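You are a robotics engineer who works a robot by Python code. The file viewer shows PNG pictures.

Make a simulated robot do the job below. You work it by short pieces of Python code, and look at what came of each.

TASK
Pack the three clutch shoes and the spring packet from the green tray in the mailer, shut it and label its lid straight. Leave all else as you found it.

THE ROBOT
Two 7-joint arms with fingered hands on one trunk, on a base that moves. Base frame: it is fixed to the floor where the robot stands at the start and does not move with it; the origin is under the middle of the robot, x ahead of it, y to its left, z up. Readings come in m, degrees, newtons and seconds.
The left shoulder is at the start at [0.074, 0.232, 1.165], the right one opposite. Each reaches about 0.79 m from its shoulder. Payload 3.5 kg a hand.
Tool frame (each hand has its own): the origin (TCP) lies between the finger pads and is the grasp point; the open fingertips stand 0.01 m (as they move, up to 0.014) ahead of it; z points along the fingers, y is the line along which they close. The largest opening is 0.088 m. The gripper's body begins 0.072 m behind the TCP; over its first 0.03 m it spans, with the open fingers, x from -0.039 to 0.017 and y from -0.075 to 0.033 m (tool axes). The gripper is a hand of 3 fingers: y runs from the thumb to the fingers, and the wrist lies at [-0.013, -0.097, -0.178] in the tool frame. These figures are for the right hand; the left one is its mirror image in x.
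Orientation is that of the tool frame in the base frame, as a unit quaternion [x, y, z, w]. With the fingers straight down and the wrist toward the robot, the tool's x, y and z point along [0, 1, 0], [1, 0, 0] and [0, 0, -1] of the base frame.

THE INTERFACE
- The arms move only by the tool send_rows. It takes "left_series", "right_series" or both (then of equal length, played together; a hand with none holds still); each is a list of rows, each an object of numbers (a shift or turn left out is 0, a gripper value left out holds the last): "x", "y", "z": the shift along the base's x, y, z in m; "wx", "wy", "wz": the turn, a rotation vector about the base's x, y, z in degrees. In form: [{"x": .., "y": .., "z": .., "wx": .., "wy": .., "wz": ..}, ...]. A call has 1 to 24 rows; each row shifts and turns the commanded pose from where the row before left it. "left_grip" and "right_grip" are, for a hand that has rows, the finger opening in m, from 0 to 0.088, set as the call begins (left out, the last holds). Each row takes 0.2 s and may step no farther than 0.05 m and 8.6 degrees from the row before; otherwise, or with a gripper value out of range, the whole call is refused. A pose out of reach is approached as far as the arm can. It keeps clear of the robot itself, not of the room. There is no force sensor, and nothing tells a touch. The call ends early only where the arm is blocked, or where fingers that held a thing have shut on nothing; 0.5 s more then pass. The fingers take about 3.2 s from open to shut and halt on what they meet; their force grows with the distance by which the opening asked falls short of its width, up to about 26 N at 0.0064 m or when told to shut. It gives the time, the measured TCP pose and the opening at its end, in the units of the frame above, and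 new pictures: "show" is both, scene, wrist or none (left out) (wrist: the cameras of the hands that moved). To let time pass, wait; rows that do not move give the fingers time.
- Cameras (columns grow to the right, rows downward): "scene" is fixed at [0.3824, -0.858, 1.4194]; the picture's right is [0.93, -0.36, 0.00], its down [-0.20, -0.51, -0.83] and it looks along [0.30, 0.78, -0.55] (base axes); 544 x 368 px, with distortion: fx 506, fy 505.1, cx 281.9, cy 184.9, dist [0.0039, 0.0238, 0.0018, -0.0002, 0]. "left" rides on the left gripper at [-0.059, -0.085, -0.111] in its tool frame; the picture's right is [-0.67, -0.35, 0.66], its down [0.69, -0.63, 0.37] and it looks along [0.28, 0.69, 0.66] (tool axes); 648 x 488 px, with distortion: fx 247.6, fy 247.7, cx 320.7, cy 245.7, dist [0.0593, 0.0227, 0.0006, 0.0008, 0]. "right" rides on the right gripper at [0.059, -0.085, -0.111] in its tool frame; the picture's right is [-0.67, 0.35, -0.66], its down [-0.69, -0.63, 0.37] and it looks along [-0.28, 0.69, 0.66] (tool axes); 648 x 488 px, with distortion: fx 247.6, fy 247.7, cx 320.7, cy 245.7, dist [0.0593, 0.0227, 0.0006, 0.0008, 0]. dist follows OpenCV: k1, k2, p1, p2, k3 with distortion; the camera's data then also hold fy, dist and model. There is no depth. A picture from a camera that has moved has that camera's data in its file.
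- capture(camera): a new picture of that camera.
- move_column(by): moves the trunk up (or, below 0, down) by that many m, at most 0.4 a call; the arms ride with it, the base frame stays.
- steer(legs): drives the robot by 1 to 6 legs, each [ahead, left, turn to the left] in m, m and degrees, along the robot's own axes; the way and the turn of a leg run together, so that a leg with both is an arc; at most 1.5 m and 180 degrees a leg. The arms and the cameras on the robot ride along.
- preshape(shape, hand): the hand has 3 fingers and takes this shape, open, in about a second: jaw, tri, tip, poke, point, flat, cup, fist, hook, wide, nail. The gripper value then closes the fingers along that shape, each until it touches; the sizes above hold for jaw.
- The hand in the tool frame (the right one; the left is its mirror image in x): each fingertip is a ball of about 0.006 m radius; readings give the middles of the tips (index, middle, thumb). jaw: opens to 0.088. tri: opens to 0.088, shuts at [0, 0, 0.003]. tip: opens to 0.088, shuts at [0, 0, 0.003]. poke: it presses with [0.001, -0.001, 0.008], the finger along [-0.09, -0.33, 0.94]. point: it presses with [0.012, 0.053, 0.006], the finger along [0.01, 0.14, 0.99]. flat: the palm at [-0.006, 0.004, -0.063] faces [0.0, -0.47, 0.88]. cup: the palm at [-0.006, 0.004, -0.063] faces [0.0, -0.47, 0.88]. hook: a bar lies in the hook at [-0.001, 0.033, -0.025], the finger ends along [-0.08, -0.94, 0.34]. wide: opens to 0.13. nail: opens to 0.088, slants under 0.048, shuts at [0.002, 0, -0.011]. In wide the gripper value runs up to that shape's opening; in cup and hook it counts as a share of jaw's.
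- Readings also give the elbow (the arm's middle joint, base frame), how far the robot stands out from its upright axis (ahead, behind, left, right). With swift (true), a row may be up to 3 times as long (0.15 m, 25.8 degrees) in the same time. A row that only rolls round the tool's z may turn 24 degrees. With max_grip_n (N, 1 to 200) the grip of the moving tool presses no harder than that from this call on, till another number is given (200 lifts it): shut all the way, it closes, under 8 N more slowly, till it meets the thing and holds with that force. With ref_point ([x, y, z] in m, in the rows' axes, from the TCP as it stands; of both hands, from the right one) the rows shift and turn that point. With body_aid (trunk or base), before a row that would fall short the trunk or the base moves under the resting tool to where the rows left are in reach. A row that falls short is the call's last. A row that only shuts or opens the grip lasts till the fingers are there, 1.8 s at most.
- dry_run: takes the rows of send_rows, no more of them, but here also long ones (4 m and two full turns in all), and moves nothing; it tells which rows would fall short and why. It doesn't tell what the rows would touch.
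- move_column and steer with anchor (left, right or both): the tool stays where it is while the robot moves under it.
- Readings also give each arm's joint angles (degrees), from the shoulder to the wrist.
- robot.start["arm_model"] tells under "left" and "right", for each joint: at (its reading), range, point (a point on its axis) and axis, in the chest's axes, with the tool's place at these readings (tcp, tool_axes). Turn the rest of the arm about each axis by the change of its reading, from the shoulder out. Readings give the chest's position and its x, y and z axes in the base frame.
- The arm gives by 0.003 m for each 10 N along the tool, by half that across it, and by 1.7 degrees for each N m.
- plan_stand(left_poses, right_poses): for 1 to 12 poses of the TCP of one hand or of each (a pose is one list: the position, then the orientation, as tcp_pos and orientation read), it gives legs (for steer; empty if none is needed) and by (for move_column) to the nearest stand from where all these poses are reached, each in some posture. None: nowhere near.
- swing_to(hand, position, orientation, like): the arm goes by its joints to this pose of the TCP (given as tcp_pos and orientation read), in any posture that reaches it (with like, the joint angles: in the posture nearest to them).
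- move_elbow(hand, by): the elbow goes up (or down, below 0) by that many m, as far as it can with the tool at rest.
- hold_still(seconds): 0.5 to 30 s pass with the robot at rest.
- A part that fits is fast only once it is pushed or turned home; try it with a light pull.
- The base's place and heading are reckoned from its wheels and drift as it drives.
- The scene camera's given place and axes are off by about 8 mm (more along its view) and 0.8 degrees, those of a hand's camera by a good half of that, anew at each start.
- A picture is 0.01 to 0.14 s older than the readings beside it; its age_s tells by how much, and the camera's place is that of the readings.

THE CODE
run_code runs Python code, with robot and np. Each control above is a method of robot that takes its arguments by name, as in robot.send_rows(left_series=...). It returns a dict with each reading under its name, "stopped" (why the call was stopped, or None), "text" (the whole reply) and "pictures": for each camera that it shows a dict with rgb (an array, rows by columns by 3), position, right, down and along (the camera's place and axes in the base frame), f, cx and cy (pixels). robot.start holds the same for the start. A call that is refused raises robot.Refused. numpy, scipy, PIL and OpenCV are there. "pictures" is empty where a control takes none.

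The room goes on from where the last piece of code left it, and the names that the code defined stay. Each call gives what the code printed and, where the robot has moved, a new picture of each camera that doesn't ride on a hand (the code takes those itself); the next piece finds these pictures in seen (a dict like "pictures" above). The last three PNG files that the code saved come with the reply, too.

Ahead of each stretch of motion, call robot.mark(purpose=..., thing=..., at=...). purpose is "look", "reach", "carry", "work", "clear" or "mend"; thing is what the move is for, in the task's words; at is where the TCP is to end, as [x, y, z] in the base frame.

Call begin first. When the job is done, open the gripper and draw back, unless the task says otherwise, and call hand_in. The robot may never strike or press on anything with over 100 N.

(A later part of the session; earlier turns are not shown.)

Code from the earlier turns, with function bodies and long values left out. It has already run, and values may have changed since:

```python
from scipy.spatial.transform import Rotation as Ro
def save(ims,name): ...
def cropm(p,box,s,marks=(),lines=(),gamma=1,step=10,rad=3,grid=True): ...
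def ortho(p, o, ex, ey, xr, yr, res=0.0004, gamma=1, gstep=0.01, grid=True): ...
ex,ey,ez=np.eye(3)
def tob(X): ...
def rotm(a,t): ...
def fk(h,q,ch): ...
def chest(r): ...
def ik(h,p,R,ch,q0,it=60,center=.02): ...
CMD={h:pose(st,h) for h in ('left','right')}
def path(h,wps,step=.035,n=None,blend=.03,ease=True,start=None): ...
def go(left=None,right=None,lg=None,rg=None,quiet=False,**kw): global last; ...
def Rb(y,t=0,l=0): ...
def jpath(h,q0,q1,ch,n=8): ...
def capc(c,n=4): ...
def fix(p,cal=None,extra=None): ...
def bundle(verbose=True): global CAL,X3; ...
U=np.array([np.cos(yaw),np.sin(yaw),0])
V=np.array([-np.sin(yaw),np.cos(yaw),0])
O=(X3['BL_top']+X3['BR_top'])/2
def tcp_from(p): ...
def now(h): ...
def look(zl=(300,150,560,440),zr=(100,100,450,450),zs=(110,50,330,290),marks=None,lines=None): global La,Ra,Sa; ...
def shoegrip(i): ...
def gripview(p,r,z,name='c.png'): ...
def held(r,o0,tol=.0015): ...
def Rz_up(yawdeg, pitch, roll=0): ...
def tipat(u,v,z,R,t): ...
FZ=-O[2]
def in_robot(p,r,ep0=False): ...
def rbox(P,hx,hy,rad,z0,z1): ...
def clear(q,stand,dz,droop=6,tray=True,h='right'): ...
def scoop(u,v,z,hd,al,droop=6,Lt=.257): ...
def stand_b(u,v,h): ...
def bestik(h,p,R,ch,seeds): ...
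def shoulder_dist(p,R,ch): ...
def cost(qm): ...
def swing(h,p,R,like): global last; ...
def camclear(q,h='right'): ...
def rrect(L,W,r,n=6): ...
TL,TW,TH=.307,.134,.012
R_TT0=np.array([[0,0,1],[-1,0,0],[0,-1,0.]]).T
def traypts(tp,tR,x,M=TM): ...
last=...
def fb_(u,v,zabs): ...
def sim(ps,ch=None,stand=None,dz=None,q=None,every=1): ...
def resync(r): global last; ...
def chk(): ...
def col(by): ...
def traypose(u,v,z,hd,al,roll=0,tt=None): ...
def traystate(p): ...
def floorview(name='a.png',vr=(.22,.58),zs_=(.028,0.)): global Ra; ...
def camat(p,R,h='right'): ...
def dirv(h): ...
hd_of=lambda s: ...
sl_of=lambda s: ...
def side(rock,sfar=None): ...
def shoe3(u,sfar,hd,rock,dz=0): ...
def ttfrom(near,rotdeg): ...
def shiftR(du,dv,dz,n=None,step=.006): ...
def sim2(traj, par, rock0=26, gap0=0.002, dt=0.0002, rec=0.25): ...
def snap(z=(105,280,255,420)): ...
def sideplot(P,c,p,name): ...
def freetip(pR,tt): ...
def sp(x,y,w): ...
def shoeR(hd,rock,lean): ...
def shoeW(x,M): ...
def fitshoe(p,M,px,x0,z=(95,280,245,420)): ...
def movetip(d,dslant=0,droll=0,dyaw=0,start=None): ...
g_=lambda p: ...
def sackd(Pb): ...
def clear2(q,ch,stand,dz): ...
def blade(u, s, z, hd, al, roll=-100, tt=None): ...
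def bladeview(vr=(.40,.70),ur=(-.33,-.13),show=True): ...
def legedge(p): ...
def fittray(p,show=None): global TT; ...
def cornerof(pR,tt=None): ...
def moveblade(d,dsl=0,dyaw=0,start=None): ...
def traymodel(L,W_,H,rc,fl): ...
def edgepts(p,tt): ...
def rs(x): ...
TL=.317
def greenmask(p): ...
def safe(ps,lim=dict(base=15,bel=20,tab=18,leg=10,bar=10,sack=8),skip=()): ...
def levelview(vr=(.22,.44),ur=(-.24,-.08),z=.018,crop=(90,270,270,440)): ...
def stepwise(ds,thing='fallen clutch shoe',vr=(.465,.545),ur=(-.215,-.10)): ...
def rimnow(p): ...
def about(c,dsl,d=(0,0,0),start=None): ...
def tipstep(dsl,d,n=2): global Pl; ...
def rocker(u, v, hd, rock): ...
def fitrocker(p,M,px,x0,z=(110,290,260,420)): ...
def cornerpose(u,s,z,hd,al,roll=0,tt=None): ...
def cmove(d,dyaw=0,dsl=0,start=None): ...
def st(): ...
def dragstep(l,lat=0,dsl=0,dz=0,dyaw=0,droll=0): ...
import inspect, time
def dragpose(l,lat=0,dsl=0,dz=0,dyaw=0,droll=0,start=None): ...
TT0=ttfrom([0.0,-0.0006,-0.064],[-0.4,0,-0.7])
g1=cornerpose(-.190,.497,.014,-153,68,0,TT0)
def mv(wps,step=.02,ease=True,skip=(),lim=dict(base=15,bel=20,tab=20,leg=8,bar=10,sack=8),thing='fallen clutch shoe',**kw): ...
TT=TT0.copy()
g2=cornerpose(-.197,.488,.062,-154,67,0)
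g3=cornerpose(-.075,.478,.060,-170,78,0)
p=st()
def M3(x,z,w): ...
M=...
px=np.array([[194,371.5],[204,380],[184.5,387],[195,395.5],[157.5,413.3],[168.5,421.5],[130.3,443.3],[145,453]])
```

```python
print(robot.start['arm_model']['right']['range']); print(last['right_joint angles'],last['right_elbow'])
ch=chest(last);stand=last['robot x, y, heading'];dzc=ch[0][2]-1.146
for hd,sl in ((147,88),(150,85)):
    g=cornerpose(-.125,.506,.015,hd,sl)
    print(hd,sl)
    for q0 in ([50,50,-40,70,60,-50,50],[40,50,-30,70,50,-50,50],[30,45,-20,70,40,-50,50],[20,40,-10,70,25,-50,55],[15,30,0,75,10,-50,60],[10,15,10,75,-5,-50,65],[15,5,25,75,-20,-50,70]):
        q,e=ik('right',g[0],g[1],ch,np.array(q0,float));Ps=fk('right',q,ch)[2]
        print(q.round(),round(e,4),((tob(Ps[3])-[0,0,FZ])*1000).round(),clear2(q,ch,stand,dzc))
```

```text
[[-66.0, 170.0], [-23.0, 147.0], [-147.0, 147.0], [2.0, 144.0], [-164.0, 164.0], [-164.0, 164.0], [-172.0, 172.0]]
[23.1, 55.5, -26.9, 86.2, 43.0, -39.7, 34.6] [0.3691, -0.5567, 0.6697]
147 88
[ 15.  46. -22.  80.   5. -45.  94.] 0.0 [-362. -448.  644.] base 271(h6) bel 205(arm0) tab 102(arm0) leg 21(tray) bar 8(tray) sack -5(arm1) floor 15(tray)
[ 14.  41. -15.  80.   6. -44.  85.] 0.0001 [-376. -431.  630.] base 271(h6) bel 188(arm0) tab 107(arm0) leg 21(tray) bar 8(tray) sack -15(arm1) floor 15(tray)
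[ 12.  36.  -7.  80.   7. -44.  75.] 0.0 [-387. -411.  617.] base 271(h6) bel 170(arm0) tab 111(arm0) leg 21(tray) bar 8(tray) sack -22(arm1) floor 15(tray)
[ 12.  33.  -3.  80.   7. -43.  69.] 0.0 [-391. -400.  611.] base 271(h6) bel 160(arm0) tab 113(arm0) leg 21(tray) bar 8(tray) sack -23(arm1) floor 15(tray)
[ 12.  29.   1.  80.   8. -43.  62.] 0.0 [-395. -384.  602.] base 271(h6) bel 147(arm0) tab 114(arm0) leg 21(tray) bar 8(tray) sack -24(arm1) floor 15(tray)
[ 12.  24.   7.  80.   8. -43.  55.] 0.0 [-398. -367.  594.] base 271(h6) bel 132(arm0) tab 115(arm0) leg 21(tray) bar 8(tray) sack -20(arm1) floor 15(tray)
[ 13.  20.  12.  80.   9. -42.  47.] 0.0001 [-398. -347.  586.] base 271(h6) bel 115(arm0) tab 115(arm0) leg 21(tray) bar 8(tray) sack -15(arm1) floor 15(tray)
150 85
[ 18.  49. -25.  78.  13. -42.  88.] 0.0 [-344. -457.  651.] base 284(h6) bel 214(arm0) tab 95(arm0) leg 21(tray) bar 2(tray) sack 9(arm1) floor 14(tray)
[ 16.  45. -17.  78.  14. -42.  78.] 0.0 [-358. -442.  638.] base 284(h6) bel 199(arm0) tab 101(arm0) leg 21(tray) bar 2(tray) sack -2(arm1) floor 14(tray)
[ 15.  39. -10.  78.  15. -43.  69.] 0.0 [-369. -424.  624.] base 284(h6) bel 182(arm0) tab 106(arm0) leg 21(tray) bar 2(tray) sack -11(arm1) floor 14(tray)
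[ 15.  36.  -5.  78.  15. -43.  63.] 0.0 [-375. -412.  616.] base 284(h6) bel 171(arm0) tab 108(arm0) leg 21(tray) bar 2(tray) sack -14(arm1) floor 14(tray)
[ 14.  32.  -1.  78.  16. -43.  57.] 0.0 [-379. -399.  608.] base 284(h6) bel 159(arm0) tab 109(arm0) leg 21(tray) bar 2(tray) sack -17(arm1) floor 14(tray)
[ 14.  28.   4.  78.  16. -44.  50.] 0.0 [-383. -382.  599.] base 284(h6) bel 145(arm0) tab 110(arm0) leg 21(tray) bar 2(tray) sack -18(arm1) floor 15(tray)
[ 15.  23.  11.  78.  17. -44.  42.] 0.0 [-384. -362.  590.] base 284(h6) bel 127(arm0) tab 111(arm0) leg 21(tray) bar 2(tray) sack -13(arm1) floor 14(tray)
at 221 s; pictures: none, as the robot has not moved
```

```python
def swivel(q,p,R,ch,dz):
    q=np.array(q,float);z0=fk('right',q,ch)[2][3][2]
    for it in range(200):
        P_,R_,Ps,As=fk('right',q,ch)
        if abs(Ps[3][2]-z0-dz)<.001:break
        J=np.vstack([np.cross(As,P_-Ps).T,.25*As.T]);n=np.linalg.svd(J)[2][-1]
        g=(np.cross(As[:3],Ps[3]-Ps[:3])[:,2])@n[:3];q=q+n*np.sign(g)*np.sign(z0+dz-Ps[3][2])*.6;q,e=ik('right',p,R,ch,q,center=0)
    return q
q=np.array(last['right_joint angles'],float)
for up in (0,.02,.035):
    q1=swivel(q,*CMD['right'],ch,up);print('up',up,q1.round(),clear2(q1,ch,stand,dzc))
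    for hd,sl in ((157,84),(153,86)):
        wps=[cornerpose(-.085,.505,.05,hd,sl),cornerpose(-.087,.507,.016,hd,sl),cornerpose(-.104,.497,.016,hd,sl),cornerpose(-.135,.502,.016,hd+3,sl-2),cornerpose(-.14,.50,.014,178,74)]
        ps=path('right',wps,step=.02,blend=.003);sim(ps,q=q1,every=2);print()
```

```text
2(tray) bar 9(tray) sack 4(arm1) floor 50(tray)
10 [-0.04 -0.46  0.27] [ 19.  37.  -8.  74.  16. -41.  61.] 0.0 base 298(h6) bel 173(arm0) tab 99(arm0) leg 49(tray) bar 5(tray) sack 2(arm1) floor 16(tray)
12 [-0.07 -0.45  0.27] [ 14.  38.  -8.  79.  17. -41.  60.] 0.0 base 273(h6) bel 179(arm0) tab 109(arm0) leg 24(tray) bar 9(tray) sack -16(arm1) floor 15(tray)
14 [-0.07 -0.45  0.26] [ 15.  43. -14.  78.  24. -38.  54.] 0.0 base 272(h6) bel 195(arm0) tab 103(arm0) leg 21(tray) bar 10(tray) sack -6(arm1) floor 13(tray)
16 [-0.07 -0.44  0.26] [ 19.  48. -21.  75.  33. -36.  46.] 0.0 base 257(tray) bel 208(arm0) tab 94(arm0) leg 22(tray) bar 13(tray) sack 12(arm1) floor 12(tray)
18 [-0.06 -0.44  0.26] [ 24.  51. -29.  72.  43. -34.  37.] 0.0 base 244(tray) bel 219(arm0) tab 80(arm0) leg 22(tray) bar 18(tray) sack 33(arm1) floor 12(tray)
19 [-0.06 -0.43  0.26] [ 25.  52. -31.  72.  45. -34.  35.] 0.0 base 242(tray) bel 221(arm0) tab 77(arm0) leg 22(tray) bar 19(tray) sack 38(arm1) floor 12(tray)

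up 0.02 [ 29.  61. -39.  85.  39. -34.  45.] base 258(tray) bel 252(arm0) tab 60(arm0) leg 23(arm2) bar 46(tray) sack 77(arm1) floor 57(tray)
0 [-0.03 -0.41  0.31] [ 28.  60. -37.  85.  38. -35.  47.] 0.0 base 262(tray) bel 250(arm0) tab 63(arm0) leg 25(arm2) bar 44(tray) sack 73(arm1) floor 56(tray)
2 [-0.03 -0.42  0.3 ] [ 25.  58. -32.  84.  34. -38.  54.] 0.0 base 277(tray) bel 242(arm0) tab 73(arm0) leg 28(arm2) bar 35(tray) sack 59(arm1) floor 54(tray)
4 [-0.03 -0.43  0.3 ] [ 22.  55. -27.  83.  30. -40.  60.] 0.0 base 295(tray) bel 233(arm0) tab 82(arm0) leg 32(arm2) bar 23(tray) sack 46(arm1) floor 52(tray)
6 [-0.03 -0.45  0.3 ] [ 21.  52. -22.  82.  27. -43.  66.] 0.0 base 313(tray) bel 224(arm0) tab 88(arm0) leg 34(arm2) bar 12(tray) sack 36(arm1) floor 50(tray)
8 [-0.03 -0.46  0.29] [ 21.  49. -20.  78.  23. -42.  68.] 0.0 base 312(h6) bel 212(arm0) tab 90(arm0) leg 37(arm2) bar 5(tray) sack 26(arm1) floor 35(tray)
10 [-0.05 -0.45  0.27] [ 20.  45. -20.  76.  18. -40.  69.] 0.0 base 287(h6) bel 200(arm0) tab 94(arm0) leg 40(tray) bar 12(tray) sack 11(arm1) floor 15(tray)
12 [-0.07 -0.45  0.26] [ 18.  49. -23.  77.  23. -36.  64.] 0.0 base 274(tray) bel 215(arm0) tab 96(arm0) leg 21(tray) bar 8(tray) sack 9(arm1) floor 14(tray)
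14 [-0.07 -0.44  0.26] [ 22.  53. -31.  75.  31. -33.  56.] 0.0 base 258(tray) bel 225(arm0) tab 83(arm0) leg 22(tray) bar 12(tray) sack 29(arm1) floor 13(tray)
16 [-0.06 -0.44  0.26] [ 28.  56. -39.  73.  40. -31.  47.] 0.0 base 245(tray) bel 234(arm0) tab 68(arm0) leg 22(tray) bar 18(tray) sack 51(arm1) floor 12(tray)
17 [-0.06 -0.43  0.26] [ 29.  57. -41.  72.  42. -30.  45.] 0.0 base 242(tray) bel 236(arm0) tab 64(arm0) leg 21(arm2) bar 19(tray) sack 56(arm1) floor 12(tray)

0 [-0.03 -0.4   0.31] [ 27.  60. -37.  85.  38. -35.  47.] 0.0 base 262(tray) bel 249(arm0) tab 64(arm0) leg 26(arm2) bar 44(tray) sack 72(arm1) floor 56(tray)
2 [-0.03 -0.42  0.3 ] [ 24.  57. -31.  85.  33. -38.  54.] 0.0 base 277(tray) bel 240(arm0) tab 76(arm0) leg 31(arm2) bar 36(tray) sack 56(arm1) floor 54(tray)
4 [-0.03 -0.43  0.3 ] [ 21.  54. -26.  85.  28. -41.  61.] 0.0 base 293(tray) bel 230(arm0) tab 85(arm0) leg 38(arm2) bar 26(tray) sack 41(arm1) floor 52(tray)
6 [-0.03 -0.44  0.3 ] [ 19.  51. -20.  84.  24. -44.  67.] 0.0 base 307(h6) bel 220(arm0) tab 93(arm0) leg 42(arm2) bar 17(tray) sack 29(arm1) floor 51(tray)
8 [-0.03 -0.45  0.3 ] [ 18.  47. -16.  83.  20. -47.  73.] 0.0 base 314(h6) bel 208(arm0) tab 97(arm0) leg 46(arm2) bar 9(tray) sack 17(arm1) floor 50(tray)
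10 [-0.04 -0.46  0.27] [ 20.  43. -17.  74.  15. -41.  72.] 0.0 base 298(h6) bel 193(arm0) tab 94(arm0) leg 49(tray) bar 5(tray) sack 12(arm1) floor 16(tray)
12 [-0.07 -0.45  0.27] [ 15.  44. -17.  79.  15. -40.  71.] 0.0 base 273(h6) bel 199(arm0) tab 104(arm0) leg 24(tray) bar 9(tray) sack -7(arm1) floor 15(tray)
14 [-0.07 -0.45  0.26] [ 17.  49. -23.  78.  22. -37.  65.] 0.0 base 272(h6) bel 213(arm0) tab 98(arm0) leg 21(tray) bar 10(tray) sack 6(arm1) floor 13(tray)
16 [-0.07 -0.44  0.26] [ 22.  53. -31.  75.  30. -34.  57.] 0.0 base 257(tray) bel 224(arm0) tab 84(arm0) leg 22(tray) bar 13(tray) sack 27(arm1) floor 12(tray)
18 [-0.06 -0.44  0.26] [ 28.  56. -40.  73.  40. -31.  47.] 0.0 base 244(tray) bel 234(arm0) tab 68(arm0) leg 22(tray) bar 18(tray) sack 51(arm1) floor 12(tray)
19 [-0.06 -0.43  0.26] [ 29.  57. -41.  72.  42. -30.  45.] 0.0 base 242(tray) bel 236(arm0) tab 63(arm0) leg 21(arm2) bar 19(tray) sack 56(arm1) floor 12(tray)

up 0.035 [ 33.  65. -48.  85.  35. -31.  54.] base 258(tray) bel 264(arm0) tab 43(arm0) leg 13(arm1) bar 46(tray) sack 95(arm1) floor 57(tray)
0 [-0.03 -0.41  0.31] [ 32.  64. -46.  85.  34. -32.  56.] 0.0 base 262(tray) bel 262(arm0) tab 47(arm0) leg 16(arm2) bar 44(tray) sack 91(arm1) floor 56(tray)
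2 [-0.03 -0.42  0.3 ] [ 28.  62. -40.  84.  31. -35.  63.] 0.0 base 277(tray) bel 255(arm0) tab 60(arm0) leg 21(arm2) bar 35(tray) sack 76(arm1) floor 54(tray)
4 [-0.03 -0.43  0.3 ] [ 26.  60. -35.  83.  28. -38.  69.] 0.0 base 295(tray) bel 247(arm0) tab 69(arm0) leg 24(arm2) bar 23(tray) sack 63(arm1) floor 52(tray)
6 [-0.03 -0.45  0.3 ] [ 23.  57. -30.  82.  25. -41.  75.] 0.0 base 313(tray) bel 239(arm0) tab 78(arm0) leg 27(arm2) bar 12(tray) sack 52(arm1) floor 50(tray)
8 [-0.03 -0.46  0.29] [ 23.  53. -28.  78.  22. -41.  77.] 0.0 base 312(h6) bel 226(arm0) tab 80(arm0) leg 31(arm2) bar 5(tray) sack 41(arm1) floor 35(tray)
10 [-0.05 -0.45  0.27] [ 22.  50. -27.  76.  17. -39.  78.] 0.0 base 287(h6) bel 214(arm0) tab 88(arm0) leg 40(tray) bar 12(tray) sack 22(arm1) floor 15(tray)
12 [-0.07 -0.45  0.26] [ 20.  54. -31.  78.  21. -35.  73.] 0.0 base 274(tray) bel 227(arm0) tab 89(arm0) leg 21(tray) bar 8(tray) sack 21(arm1) floor 14(tray)
14 [-0.07 -0.44  0.26] [ 25.  57. -38.  75.  28. -31.  64.] 0.0 base 258(tray) bel 236(arm0) tab 74(arm0) leg 22(tray) bar 12(tray) sack 42(arm1) floor 13(tray)
16 [-0.06 -0.44  0.26] [ 31.  59. -47.  73.  37. -28.  55.] 0.0 base 245(tray) bel 244(arm0) tab 56(arm0) leg 18(arm2) bar 18(tray) sack 65(arm1) floor 12(tray)
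17 [-0.06 -0.43  0.26] [ 33.  60. -50.  72.  39. -27.  52.] 0.0 base 242(tray) bel 246(arm0) tab 52(arm0) leg 16(arm2) bar 19(tray) sack 70(arm1) floor 12(tray)

0 [-0.03 -0.4   0.31] [ 32.  64. -46.  85.  34. -32.  56.] 0.0 base 262(tray) bel 261(arm0) tab 48(arm0) leg 16(arm2) bar 44(tray) sack 90(arm1) floor 56(tray)
2 [-0.03 -0.42  0.3 ] [ 28.  62. -39.  85.  29. -36.  63.] 0.0 base 277(tray) bel 253(arm0) tab 62(arm0) leg 24(arm2) bar 36(tray) sack 73(arm1) floor 54(tray)
4 [-0.03 -0.43  0.3 ] [ 24.  59. -34.  85.  26. -39.  70.] 0.0 base 293(tray) bel 245(arm0) tab 73(arm0) leg 29(arm2) bar 26(tray) sack 58(arm1) floor 52(tray)
6 [-0.03 -0.44  0.3 ] [ 22.  56. -28.  84.  22. -43.  76.] 0.0 base 307(h6) bel 235(arm0) tab 83(arm0) leg 35(arm2) bar 17(tray) sack 44(arm1) floor 51(tray)
8 [-0.03 -0.45  0.3 ] [ 20.  52. -24.  83.  19. -46.  82.] 0.0 base 314(h6) bel 225(arm0) tab 90(arm0) leg 39(arm2) bar 9(tray) sack 33(arm1) floor 50(tray)
10 [-0.04 -0.46  0.27] [ 22.  48. -24.  74.  14. -40.  81.] 0.0 base 298(h6) bel 207(arm0) tab 88(arm0) leg 45(arm2) bar 5(tray) sack 22(arm1) floor 16(tray)
12 [-0.07 -0.45  0.27] [ 17.  49. -24.  79.  13. -39.  80.] 0.0 base 273(h6) bel 213(arm0) tab 99(arm0) leg 24(tray) bar 9(tray) sack 3(arm1) floor 15(tray)
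14 [-0.07 -0.45  0.26] [ 20.  53. -30.  78.  19. -36.  73.] 0.0 base 272(h6) bel 225(arm0) tab 91(arm0) leg 21(tray) bar 10(tray) sack 18(arm1) floor 13(tray)
16 [-0.07 -0.44  0.26] [ 25.  56. -38.  76.  27. -32.  65.] 0.0 base 257(tray) bel 235(arm0) tab 76(arm0) leg 22(tray) bar 13(tray) sack 40(arm1) floor 12(tray)
18 [-0.06 -0.44  0.26] [ 31.  59. -47.  73.  37. -28.  55.] 0.0 base 244(tray) bel 244(arm0) tab 56(arm0) leg 18(arm2) bar 18(tray) sack 64(arm1) floor 12(tray)
19 [-0.06 -0.43  0.26] [ 33.  60. -49.  72.  39. -27.  52.] 0.0 base 242(tray) bel 245(arm0) tab 52(arm0) leg 16(arm2) bar 19(tray) sack 70(arm1) floor 12(tray)
at 221 s; pictures: none, as the robot has not moved
```

```python
PE=np.array([[TL/2-.012,TW/2-.001,TH]])
def edgepose(u,s,z,hd,sl,roll=0):
    p_,R_=traypose(0,0,0,hd,sl,roll);c=traypts(p_,R_,TT,PE)[0];return p_+fb_(u,-s,z)-c,R_
def edgenow(p): 
    tp,tR=tcp_from(p);return ((tob(traypts(tp,tR,TT,PE)[0])-[0,0,FZ])*1000).round(1)
def topview(p,vr=(.42,.56),ur=(-.22,-.06),zs_=(.008,.025)): save(np.hstack([ortho(fix(p),O+ez*(FZ+z),-V,U,vr,ur,.0002,gamma=.5) for z in zs_]),'a.png')
print(edgenow(p))
A=(175,77,10)
w=[edgepose(-.076,.499,.06,*A),edgepose(-.079,.501,.0255,*A)]
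print(freetip(w[1],TT))
mv(w,step=.025,blend=.01,lim=dict(base=15,bel=20,tab=20,leg=8,bar=8,sack=8))
p=st();print(edgenow(p));topview(p)
```

```text
[ -80.3 -477.8   72.7]
(array([ -53.2, -440.1,   10.5]), np.float64(-194.7), np.float64(77.0), np.float64(5.2))
worst {'base': (265, 'tray'), 'bel': (195, 'arm0'), 'tab': (61, 'arm0'), 'leg': (34, 'arm2'), 'bar': (12, 'tray'), 'sack': (52, 'arm1'), 'floor': (6, 'tray')} end q [ 33.  44. -23.  61.  37. -41.  44.] end tab (61, 'arm0')
tray in tool: near end [-5.0, -0.5, -64.6] tip [13.4, -2.5, 251.9] rot deg [ 0.37  3.34 -0.08] rms 0.73
tip [ -54.4 -438.3   13.3] corner z [15.5 11.1] heading -194.6 slant 77.1
corner [ -77.4 -502.6   14.9] [[0.0037, 0.007, 0.0029], [-0.0097, 0.0078, 0.0028], [0.0002, -0.0051, 0.0026]]
base 311(tray) bel 196(arm0) tab 64(arm0) leg 44(arm2) bar 15(tray) sack 57(arm1) floor 12(tray)
[ -80.2 -500.4   27.9]
at 223 s; pictures: scene, a.png
```

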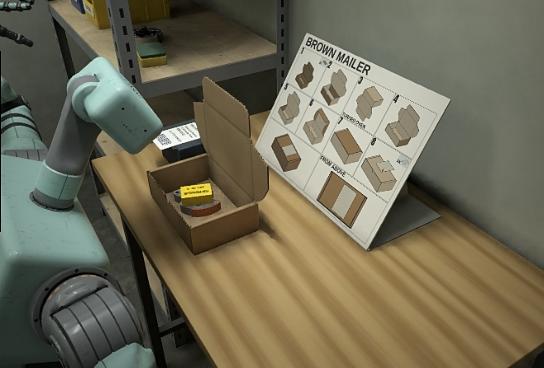

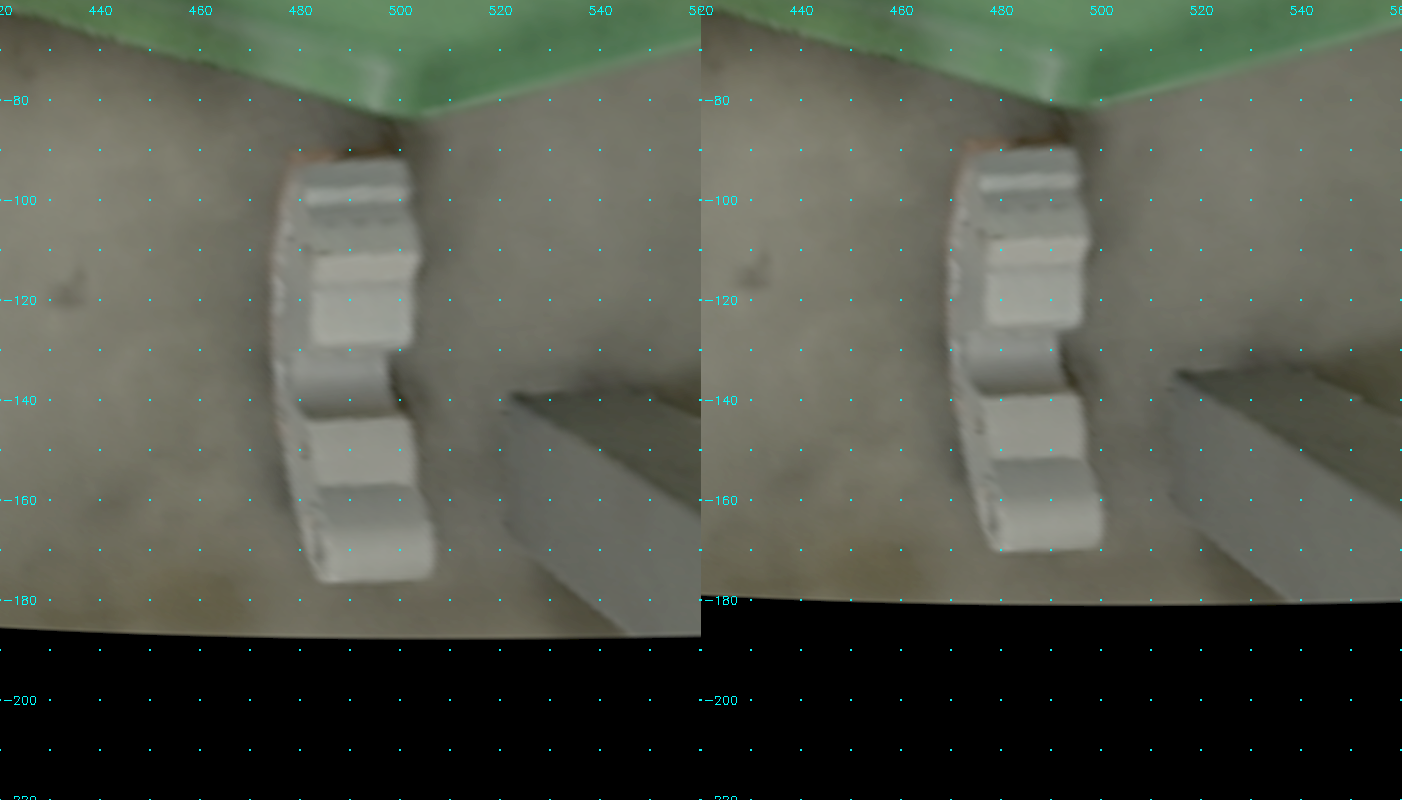

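```python
w=[edgepose(-.087,.504,.0245,*A),edgepose(-.095,.503,.0245,*A),edgepose(-.096,.494,.0245,*A),edgepose(-.097,.483,.0245,*A),edgepose(-.102,.468,.0245,*A)]
mv(w,step=.008,blend=.002,ease=False,lim=dict(base=15,bel=20,tab=20,leg=8,bar=6,sack=8))
p=st();print(edgenow(p));topview(p)
```

```text
worst {'base': (275, 'tray'), 'bel': (183, 'arm0'), 'tab': (64, 'arm0'), 'leg': (43, 'arm2'), 'bar': (10, 'tray'), 'sack': (38, 'arm1'), 'floor': (5, 'tray')} end q [ 28.  41. -21.  69.  30. -46.  52.] end tab (77, 'arm0')
tray in tool: near end [-4.7, 0.1, -63.5] tip [12.2, -0.8, 253.0] rot deg [ 0.14  3.04 -0.38] rms 0.69
tip [ -77.3 -407.4    9.8] corner z [12.7  6.9] heading -194.5 slant 77.0
corner [-100.2 -470.6   13. ] [[0.0037, 0.007, 0.0029], [-0.0097, 0.0078, 0.0028], [0.0002, -0.0051, 0.0026]]
base 275(tray) bel 186(arm0) tab 78(arm0) leg 64(tray) bar 47(tray) sack 38(arm1) floor 8(tray)
[-102.9 -468.3   25.9]
at 225 s; pictures: scene, a.png
```

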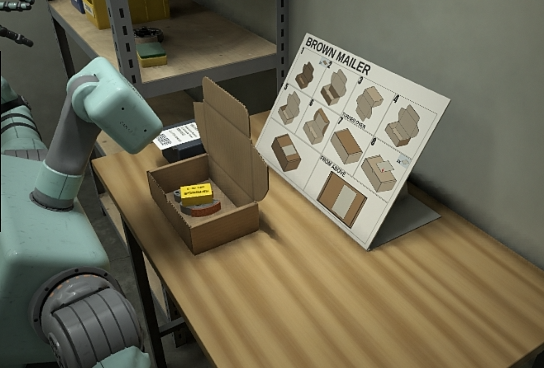

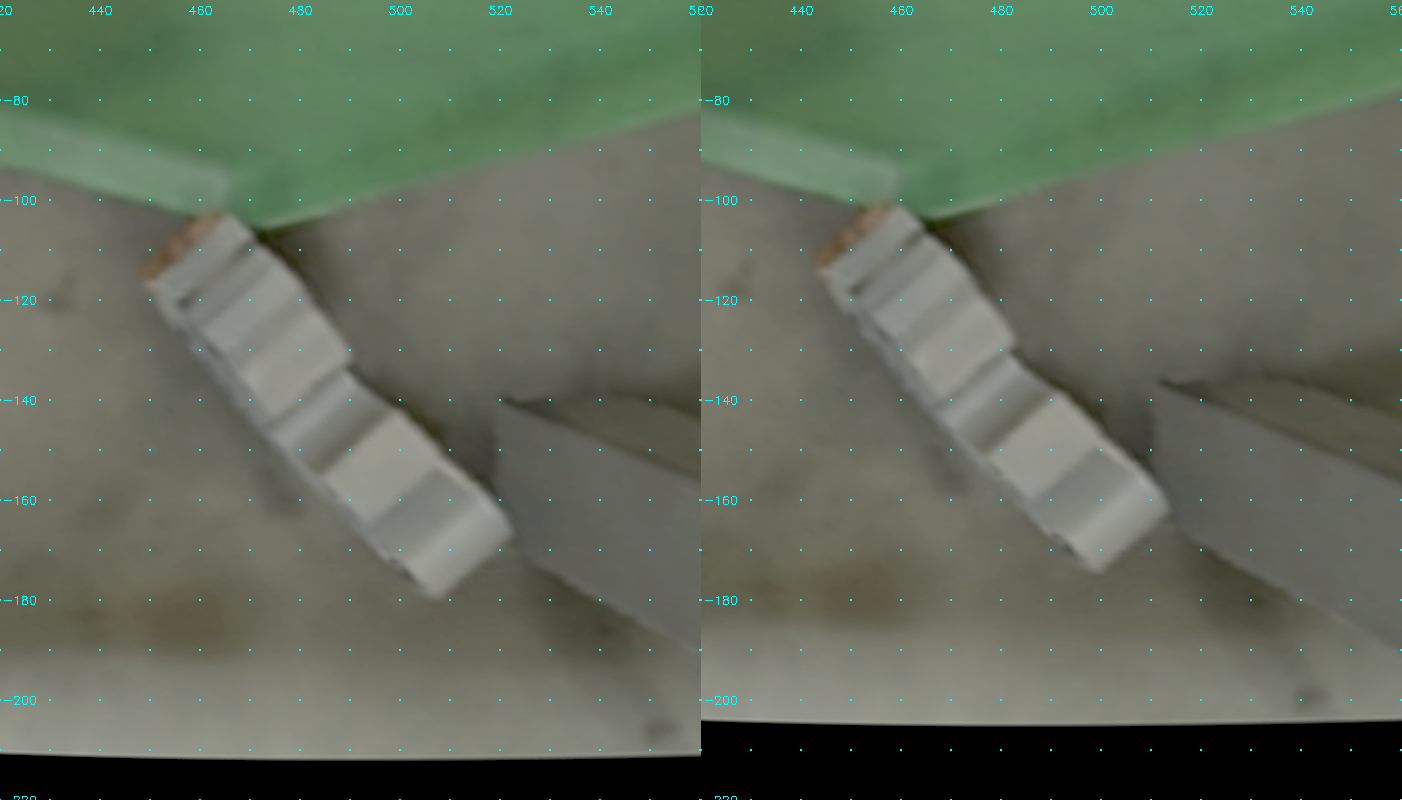

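```python
w=[edgepose(-.112,.463,.0255,175,75,9),edgepose(-.125,.470,.0255,177,72,5),edgepose(-.135,.494,.0255,179,70,1)]
print(freetip(w[-1],TT))
mv(w,step=.009,blend=.004,ease=False,lim=dict(base=15,bel=20,tab=20,leg=8,bar=6,sack=8))
p=st();print(edgenow(p));topview(p)
```

```text
(array([-124.9, -428.4,   11.6]), np.float64(-181.9), np.float64(70.0), np.float64(0.8))
worst {'base': (243, 'tray'), 'bel': (186, 'arm0'), 'tab': (62, 'arm0'), 'leg': (27, 'tray'), 'bar': (25, 'tray'), 'sack': (42, 'arm1'), 'floor': (5, 'tray')} end q [ 32.  48. -31.  64.  52. -40.  29.] end tab (62, 'arm0')
tray in tool: near end [-4.1, 0.5, -62.6] tip [12.8, 2.4, 253.9] rot deg [-0.37  3.06 -1.23] rms 0.69
tip [-123.5 -428.1   10.6] corner z [10.8 10.4] heading -181.3 slant 70.4
corner [-130.8 -495.7   11.6] [[0.0056, 0.0065, 0.0028], [-0.01, 0.0083, 0.0023], [-0.0005, -0.0045, 0.0022]]
base 241(tray) bel 210(arm0) tab 65(arm0) leg 30(tray) bar 28(tray) sack 54(arm1) floor 12(tray)
[-132.4 -494.6   24.9]
at 227 s; pictures: scene, a.png
```

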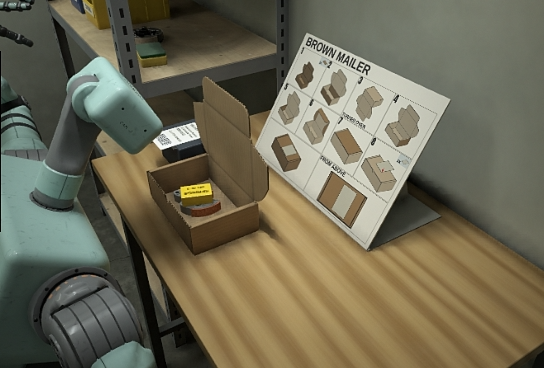

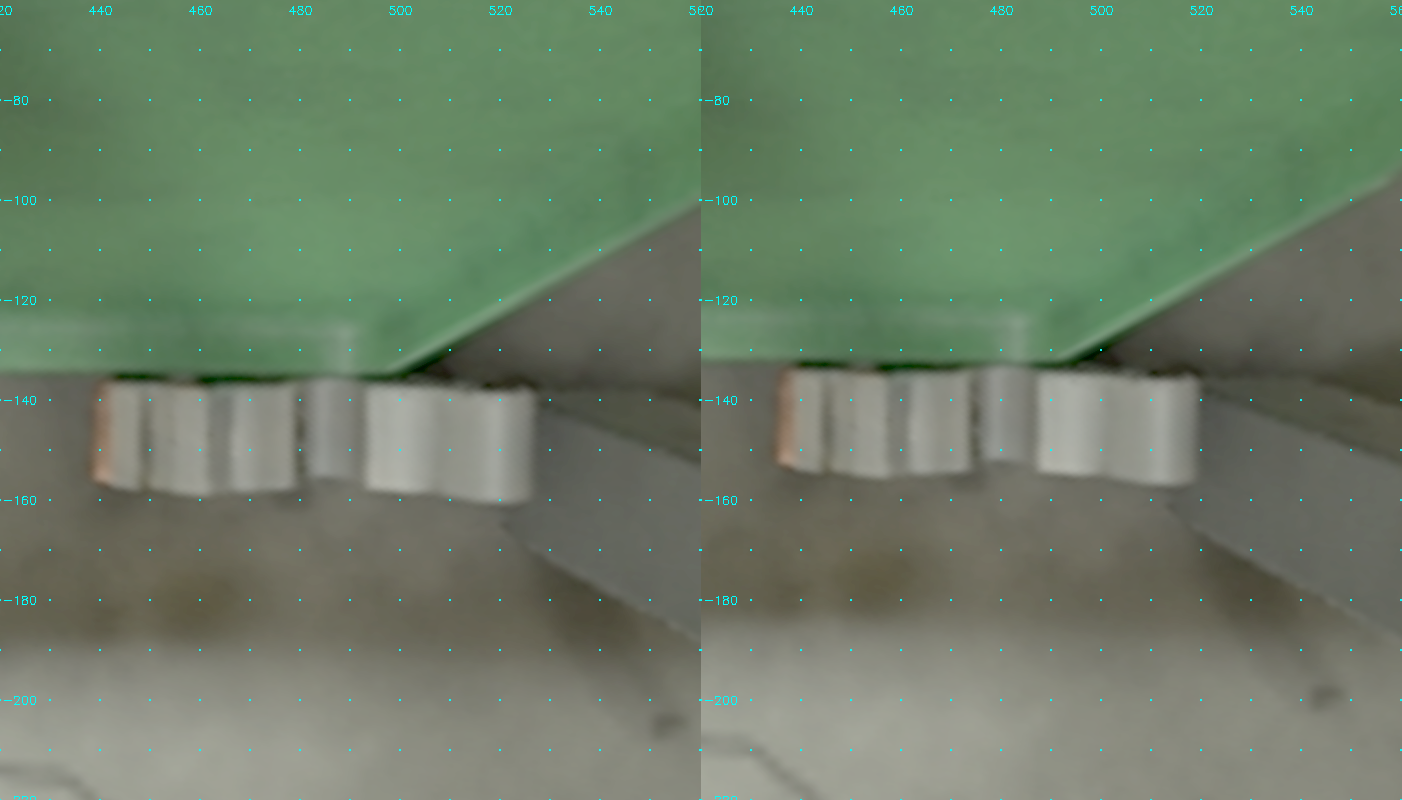

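```python
p0_,R0_=CMD['right'];c=fb_(-.136,-.478,.012);Q=rotm(ez,np.radians(1.2))
g=(c+Q@(p0_-c)-U*.0075+V*.001,Q@R0_)
mv([g],step=.005,ease=False,lim=dict(base=15,bel=20,tab=20,leg=8,bar=6,sack=8))
p=st();print(edgenow(p));topview(p,zs_=(0,.025))
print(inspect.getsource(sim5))
```

```text
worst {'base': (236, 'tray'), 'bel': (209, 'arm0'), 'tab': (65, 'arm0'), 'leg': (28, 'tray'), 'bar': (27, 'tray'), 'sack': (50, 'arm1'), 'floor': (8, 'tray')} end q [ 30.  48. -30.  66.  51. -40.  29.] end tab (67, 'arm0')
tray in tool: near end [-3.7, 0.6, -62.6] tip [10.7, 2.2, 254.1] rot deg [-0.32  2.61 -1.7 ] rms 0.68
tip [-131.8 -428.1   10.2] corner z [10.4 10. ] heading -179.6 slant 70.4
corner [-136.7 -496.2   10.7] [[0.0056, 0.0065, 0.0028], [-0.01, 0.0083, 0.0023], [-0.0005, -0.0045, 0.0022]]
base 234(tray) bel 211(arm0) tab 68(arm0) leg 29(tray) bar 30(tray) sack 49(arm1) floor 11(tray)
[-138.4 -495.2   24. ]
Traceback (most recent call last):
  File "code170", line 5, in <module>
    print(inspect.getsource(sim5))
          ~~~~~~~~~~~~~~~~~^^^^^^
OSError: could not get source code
at 228 s; pictures: scene, a.png
```

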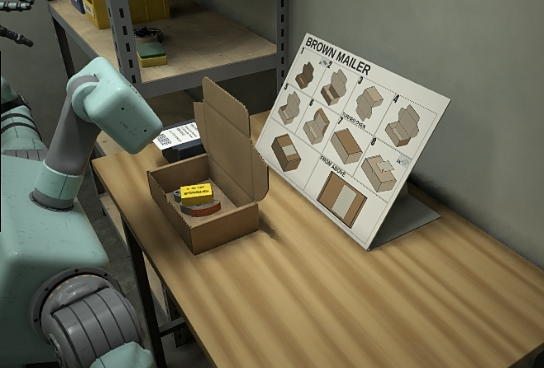

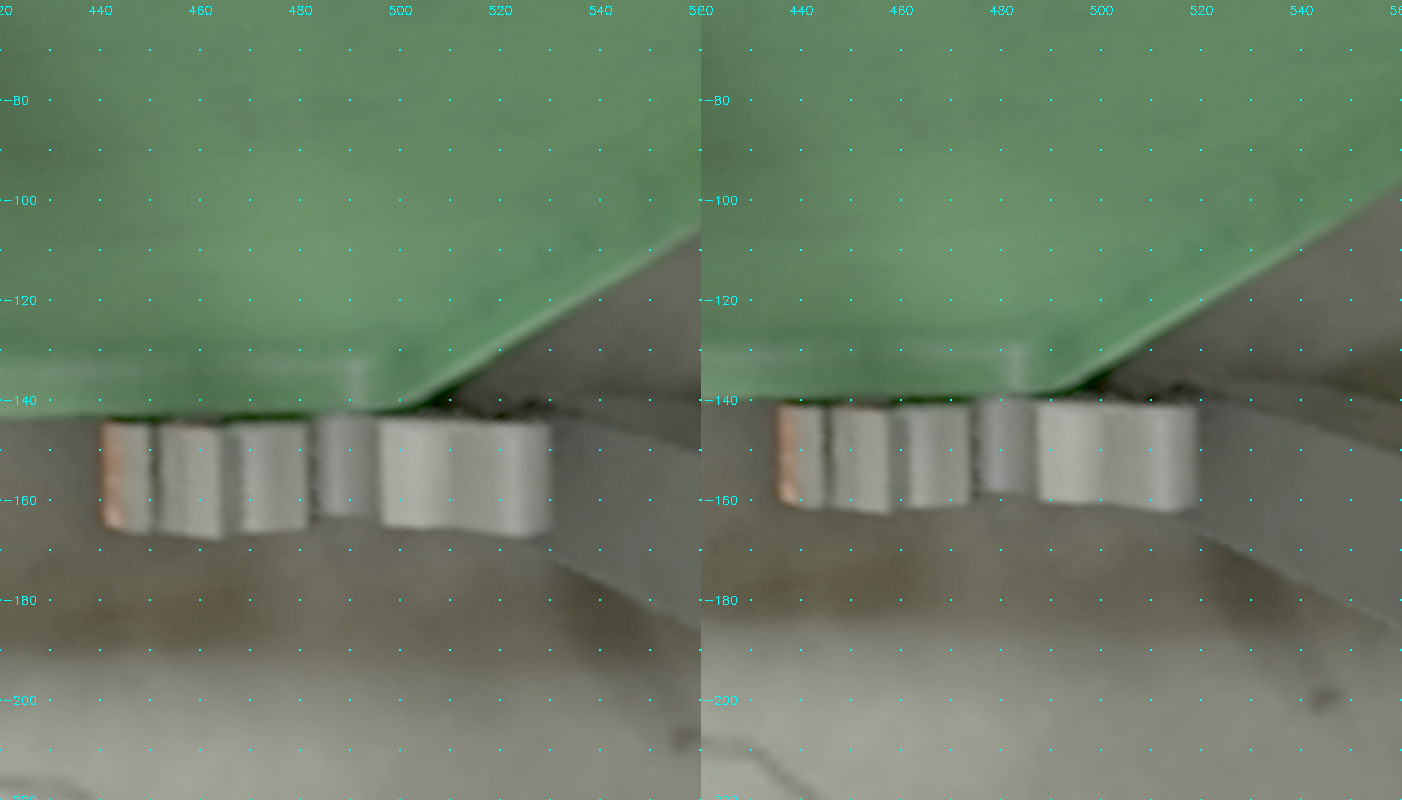

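```python
Pend=p
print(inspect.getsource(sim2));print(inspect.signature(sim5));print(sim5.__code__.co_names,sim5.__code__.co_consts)
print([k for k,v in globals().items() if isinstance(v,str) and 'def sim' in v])
import importlib
for m in ('numba','mujoco','pymunk','Box2D','cvxpy','matplotlib'):
    print(m,importlib.util.find_spec(m) is not None)
```

```text
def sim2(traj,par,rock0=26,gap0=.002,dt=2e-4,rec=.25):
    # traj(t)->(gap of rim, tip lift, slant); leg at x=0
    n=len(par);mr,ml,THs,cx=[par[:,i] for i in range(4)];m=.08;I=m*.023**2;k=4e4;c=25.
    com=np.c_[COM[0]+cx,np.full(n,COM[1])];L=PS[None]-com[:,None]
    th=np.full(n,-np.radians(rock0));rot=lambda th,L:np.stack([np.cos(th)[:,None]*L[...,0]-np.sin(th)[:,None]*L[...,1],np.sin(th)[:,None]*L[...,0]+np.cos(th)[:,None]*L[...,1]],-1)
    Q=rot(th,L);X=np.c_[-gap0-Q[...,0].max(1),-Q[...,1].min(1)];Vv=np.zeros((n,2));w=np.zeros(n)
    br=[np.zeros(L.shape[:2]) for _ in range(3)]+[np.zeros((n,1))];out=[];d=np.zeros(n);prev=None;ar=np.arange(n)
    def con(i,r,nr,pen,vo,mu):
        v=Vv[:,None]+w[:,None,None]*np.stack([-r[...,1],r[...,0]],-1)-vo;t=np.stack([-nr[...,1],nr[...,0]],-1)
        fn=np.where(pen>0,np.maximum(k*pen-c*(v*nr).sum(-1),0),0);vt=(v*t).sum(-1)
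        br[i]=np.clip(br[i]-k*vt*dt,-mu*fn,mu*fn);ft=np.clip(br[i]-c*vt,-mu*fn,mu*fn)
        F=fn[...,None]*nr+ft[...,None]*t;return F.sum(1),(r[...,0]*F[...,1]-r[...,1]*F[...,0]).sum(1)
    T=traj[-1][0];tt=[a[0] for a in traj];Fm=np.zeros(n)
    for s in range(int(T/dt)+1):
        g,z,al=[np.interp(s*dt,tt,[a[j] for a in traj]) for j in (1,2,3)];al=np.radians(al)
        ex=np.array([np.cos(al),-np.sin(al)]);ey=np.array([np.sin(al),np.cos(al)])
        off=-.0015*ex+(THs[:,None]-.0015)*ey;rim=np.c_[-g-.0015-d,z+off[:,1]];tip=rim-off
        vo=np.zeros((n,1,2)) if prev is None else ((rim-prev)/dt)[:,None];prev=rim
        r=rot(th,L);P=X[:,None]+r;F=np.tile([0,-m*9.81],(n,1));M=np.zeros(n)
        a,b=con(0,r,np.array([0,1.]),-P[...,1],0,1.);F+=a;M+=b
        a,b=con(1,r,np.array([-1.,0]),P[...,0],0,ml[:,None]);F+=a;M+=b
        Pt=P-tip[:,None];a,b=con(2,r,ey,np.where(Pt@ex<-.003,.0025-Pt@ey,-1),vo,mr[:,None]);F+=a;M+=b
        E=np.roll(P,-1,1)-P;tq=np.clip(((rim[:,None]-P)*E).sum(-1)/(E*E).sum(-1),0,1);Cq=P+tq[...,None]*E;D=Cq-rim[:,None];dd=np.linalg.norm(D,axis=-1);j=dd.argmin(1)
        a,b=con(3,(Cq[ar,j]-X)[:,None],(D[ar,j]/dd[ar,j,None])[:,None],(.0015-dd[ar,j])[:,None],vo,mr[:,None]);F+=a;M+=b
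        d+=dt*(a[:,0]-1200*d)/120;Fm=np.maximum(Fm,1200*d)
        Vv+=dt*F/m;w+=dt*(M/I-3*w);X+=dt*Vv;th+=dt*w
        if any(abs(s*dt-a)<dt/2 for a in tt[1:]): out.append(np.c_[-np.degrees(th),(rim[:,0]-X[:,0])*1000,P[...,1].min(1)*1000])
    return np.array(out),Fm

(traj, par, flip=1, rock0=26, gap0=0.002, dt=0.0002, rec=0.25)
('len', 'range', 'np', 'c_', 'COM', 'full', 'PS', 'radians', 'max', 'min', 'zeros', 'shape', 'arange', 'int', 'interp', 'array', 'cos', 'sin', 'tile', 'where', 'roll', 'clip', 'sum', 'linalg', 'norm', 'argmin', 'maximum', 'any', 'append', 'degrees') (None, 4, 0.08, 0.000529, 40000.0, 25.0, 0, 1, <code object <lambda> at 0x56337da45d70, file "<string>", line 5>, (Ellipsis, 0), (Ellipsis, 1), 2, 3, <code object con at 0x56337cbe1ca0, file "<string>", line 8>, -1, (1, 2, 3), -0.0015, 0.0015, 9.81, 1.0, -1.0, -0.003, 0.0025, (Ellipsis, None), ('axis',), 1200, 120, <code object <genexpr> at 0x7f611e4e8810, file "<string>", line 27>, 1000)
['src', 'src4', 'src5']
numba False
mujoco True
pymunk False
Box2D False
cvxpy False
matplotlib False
at 228 s; pictures: none, as the robot has not moved
```

```python
p0_,R0_=CMD['right']
w=[(p0_+U*.015+V*.003+ez*.003,R0_),traypose(-.085,-.385,.013,-170,80),traypose(-.085,-.385,.003,-170,80)]
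mv(w,step=.02,blend=.005,lim=dict(base=15,bel=20,tab=20,leg=8,bar=6,sack=8))
p=st();print(last['right_tcp_pos'],CMD['right'][0])
```

```text
worst {'base': (235, 'tray'), 'bel': (200, 'arm0'), 'tab': (62, 'arm0'), 'leg': (29, 'tray'), 'bar': (29, 'tray'), 'sack': (29, 'arm1'), 'floor': (1, 'tray')} end q [ 25.  46. -29.  75.  36. -32.  29.] end tab (82, 'arm0')
tray in tool: near end [-3.8, 0.6, -63.4] tip [12.9, -3.3, 253.2] rot deg [ 0.64  3.04 -2.89] rms 0.75
tip [ -91.3 -382.7    6.3] corner z [5.5 7.1] heading -169.0 slant 79.0
corner [ -83.8 -449.9    4.7] [[0.0056, 0.0065, 0.0028], [-0.01, 0.0083, 0.0023], [-0.0006, -0.0043, 0.0026]]
base 226(tray) bel 200(arm0) tab 84(arm0) leg 66(arm2) bar 77(tray) sack 27(arm1) floor 7(tray)
[0.6153, -0.4073, 0.2531] [ 0.61713606 -0.40773135  0.25166413]
at 229 s; pictures: scene
```

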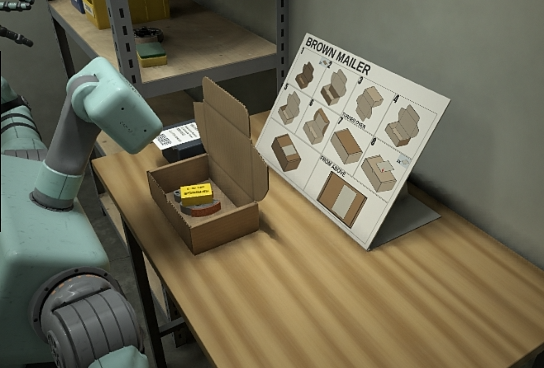

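```python
def seat(d,**kw):
    p0_,R0_=CMD['right'];ax=R0_@(Ro.from_rotvec(TT[3:]).as_matrix()@R_TT0)[:,0];g=(p0_+ax*d,R0_)
    ps=path('right',[g],step=.003,ease=False);safe(ps);robot.mark(purpose='mend',thing='fallen clutch shoe',at=[float(x) for x in g[0]])
    go(None,ps,quiet=True,**kw);p=st();print(last['right_tcp_pos'],CMD['right'][0].round(4));return p
p=seat(.006,max_grip_n=6)
```

```text
worst {'base': (228, 'tray'), 'bel': (197, 'arm0'), 'tab': (81, 'arm0'), 'leg': (65, 'arm2'), 'bar': (74, 'tray'), 'sack': (28, 'arm1'), 'floor': (-4, 'tray')} end q [ 26.  45. -29.  73.  36. -30.  28.] end tab (81, 'arm0')
tray in tool: near end [-3.4, 0.5, -65.0] tip [11.0, -5.0, 251.6] rot deg [ 0.95  2.62 -2.13] rms 0.75
tip [ -92.2 -383.7    5.1] corner z [4.8 5.4] heading -169.8 slant 78.9
corner [ -85.6 -451.5    4.6] [[0.0053, 0.0067, 0.0028], [-0.0088, 0.008, 0.002], [0.0006, -0.0048, 0.0021]]
base 226(tray) bel 199(arm0) tab 84(arm0) leg 67(arm2) bar 75(tray) sack 27(arm1) floor 6(tray)
[0.6149, -0.4064, 0.2495] [ 0.6161 -0.4081  0.2458]
at 230 s; pictures: scene
```

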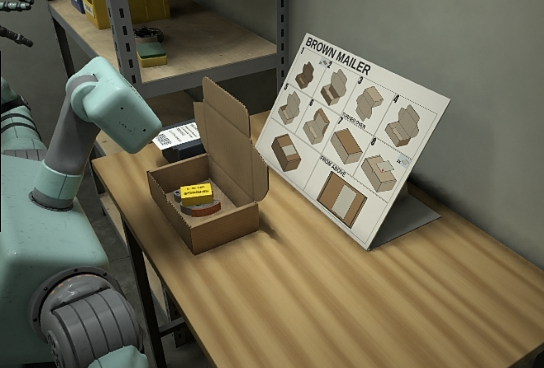

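```python
p=seat(.006)
save(cropm(p,(270,130,490,380),5,(),(),gamma=.7,step=20),'a.png')
```

```text
worst {'base': (228, 'tray'), 'bel': (194, 'arm0'), 'tab': (81, 'arm0'), 'leg': (66, 'arm2'), 'bar': (73, 'tray'), 'sack': (29, 'arm1'), 'floor': (-7, 'tray')} end q [ 26.  45. -30.  71.  36. -29.  27.] end tab (81, 'arm0')
tray in tool: near end [-3.0, 1.4, -69.5] tip [11.8, -6.1, 247.0] rot deg [ 1.31  2.69 -1.91] rms 0.76
tip [ -92.8 -383.2    2.9] corner z [2.6 3.2] heading -170.0 slant 78.6
corner [ -86.8 -450.4    1.6] [[0.0053, 0.0067, 0.0028], [-0.0088, 0.008, 0.002], [0.0006, -0.0048, 0.0021]]
base 226(tray) bel 196(arm0) tab 83(arm0) leg 68(arm2) bar 76(tray) sack 26(arm1) floor 5(tray)
[0.6149, -0.4076, 0.2435] [ 0.615  -0.4085  0.2399]
at 231 s; pictures: scene, a.png
```

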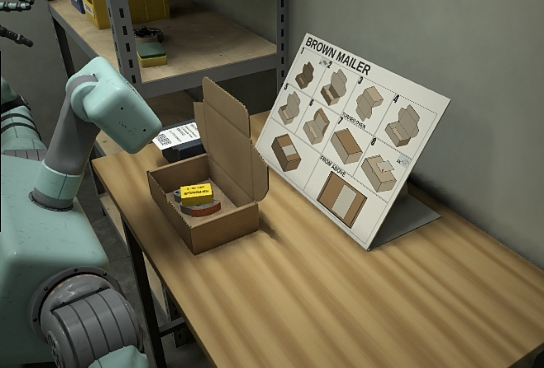

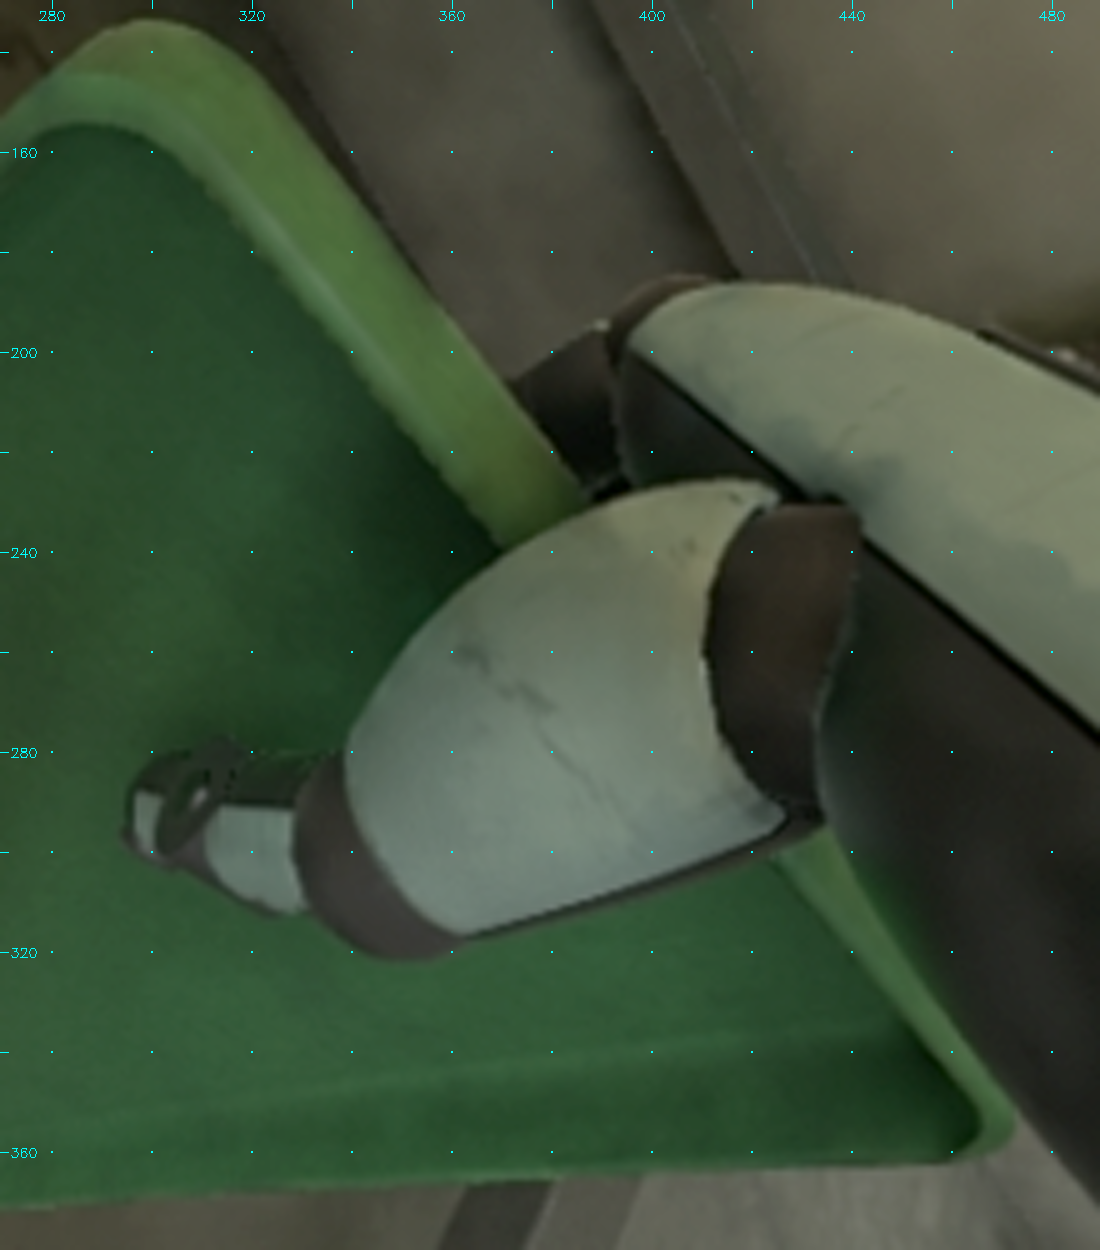

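```python
p=seat(.0025)
p=seat(-.006,max_grip_n=17)
print(last['text'][:900])
```

```text
worst {'base': (227, 'tray'), 'bel': (193, 'arm0'), 'tab': (80, 'arm0'), 'leg': (67, 'arm2'), 'bar': (74, 'tray'), 'sack': (29, 'arm1'), 'floor': (-5, 'tray')} end q [ 27.  44. -30.  70.  36. -28.  27.] end tab (80, 'arm0')
tray in tool: near end [-3.2, 1.7, -72.6] tip [11.6, -6.8, 244.0] rot deg [ 1.49  2.69 -2.02] rms 0.69
tip [ -92.9 -381.6    4. ] corner z [3.5 4.5] heading -169.9 slant 78.4
corner [ -87.2 -448.9    3.4] [[0.0053, 0.0067, 0.0028], [-0.0088, 0.008, 0.002], [0.0006, -0.0048, 0.0021]]
base 226(tray) bel 195(arm0) tab 83(arm0) leg 68(arm2) bar 76(tray) sack 26(arm1) floor 6(tray)
[0.6151, -0.4063, 0.2407] [ 0.6145 -0.4087  0.2374]
worst {'base': (227, 'tray'), 'bel': (194, 'arm0'), 'tab': (81, 'arm0'), 'leg': (66, 'arm2'), 'bar': (74, 'tray'), 'sack': (29, 'arm1'), 'floor': (0, 'tray')} end q [ 26.  45. -30.  72.  36. -30.  27.] end tab (81, 'arm0')
tray in tool: near end [-2.4, 3.3, -72.2] tip [13.0, -11.9, 244.0] rot deg [ 2.62  2.92 -5.47] rms 0.65
tip [-100.4 -383.3    7.7] corner z [6.3 9. ] heading -166.7 slant 77.0
corner [ -90.7 -450.7    5.3] [[0.0079, 0.0062, 0.0032], [-0.0088, 0.008, 0.002], [0.001, -0.0045, 0.0022]]
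base 219(tray) bel 198(arm0) tab 84(arm0) leg 66(arm2) bar 75(tray) sack 25(arm1) floor 8(tray)
[0.6136, -0.4076, 0.2444] [ 0.6156 -0.4083  0.2433]
clock: 232.9
left_tcp_pos: [0.2766, 0.2064, 1.1369]
left_orientation: [0.743, 0.355, 0.447, 0.351]
left_opening: 0.0878
left_shape: jaw
left_fingertips: [[-0.0049, 0.0496, 0.0022], [0.0094, 0.0502, 0.0034], [-0.0005, -0.0498, 0.0005]]
left_joint angles: [18.0, 89.6, 121.2, 123.4, 147.6, -88.4, 36.9]
left_elbow: [0.1558, 0.4326, 0.879]
right_tcp_pos: [0.6136, -0.4076, 0.2444]
right_orientation: [0.572, 0.815, -0.088, -0.032]
right_opening: 0.0027
right_shape: jaw
right_fingertips: [[0.0079, 0.0062, 0.0032], [-0.0088, 0.008, 0.002], [0.001, -0.0045, 0.0022]]
right_joint angles: [24.9, 45.3, -28.7, 73.9, 35.7, -31.1, 28.6]
right_elbow: [0.3573, -0.5226, 0.6334]
right joints allow a turn about the tool's z of: [140.0, -10.0]
trunk travel left (down, up): [0.0, 0.454]
robot x, y, heading: [0.0874, -0.1358, 11.3]
stands out: [0.511, 0.262, 0.608, 0.508]
chest position: [0.2122, -0.1099, 0.8842
at 233 s; pictures: scene
```

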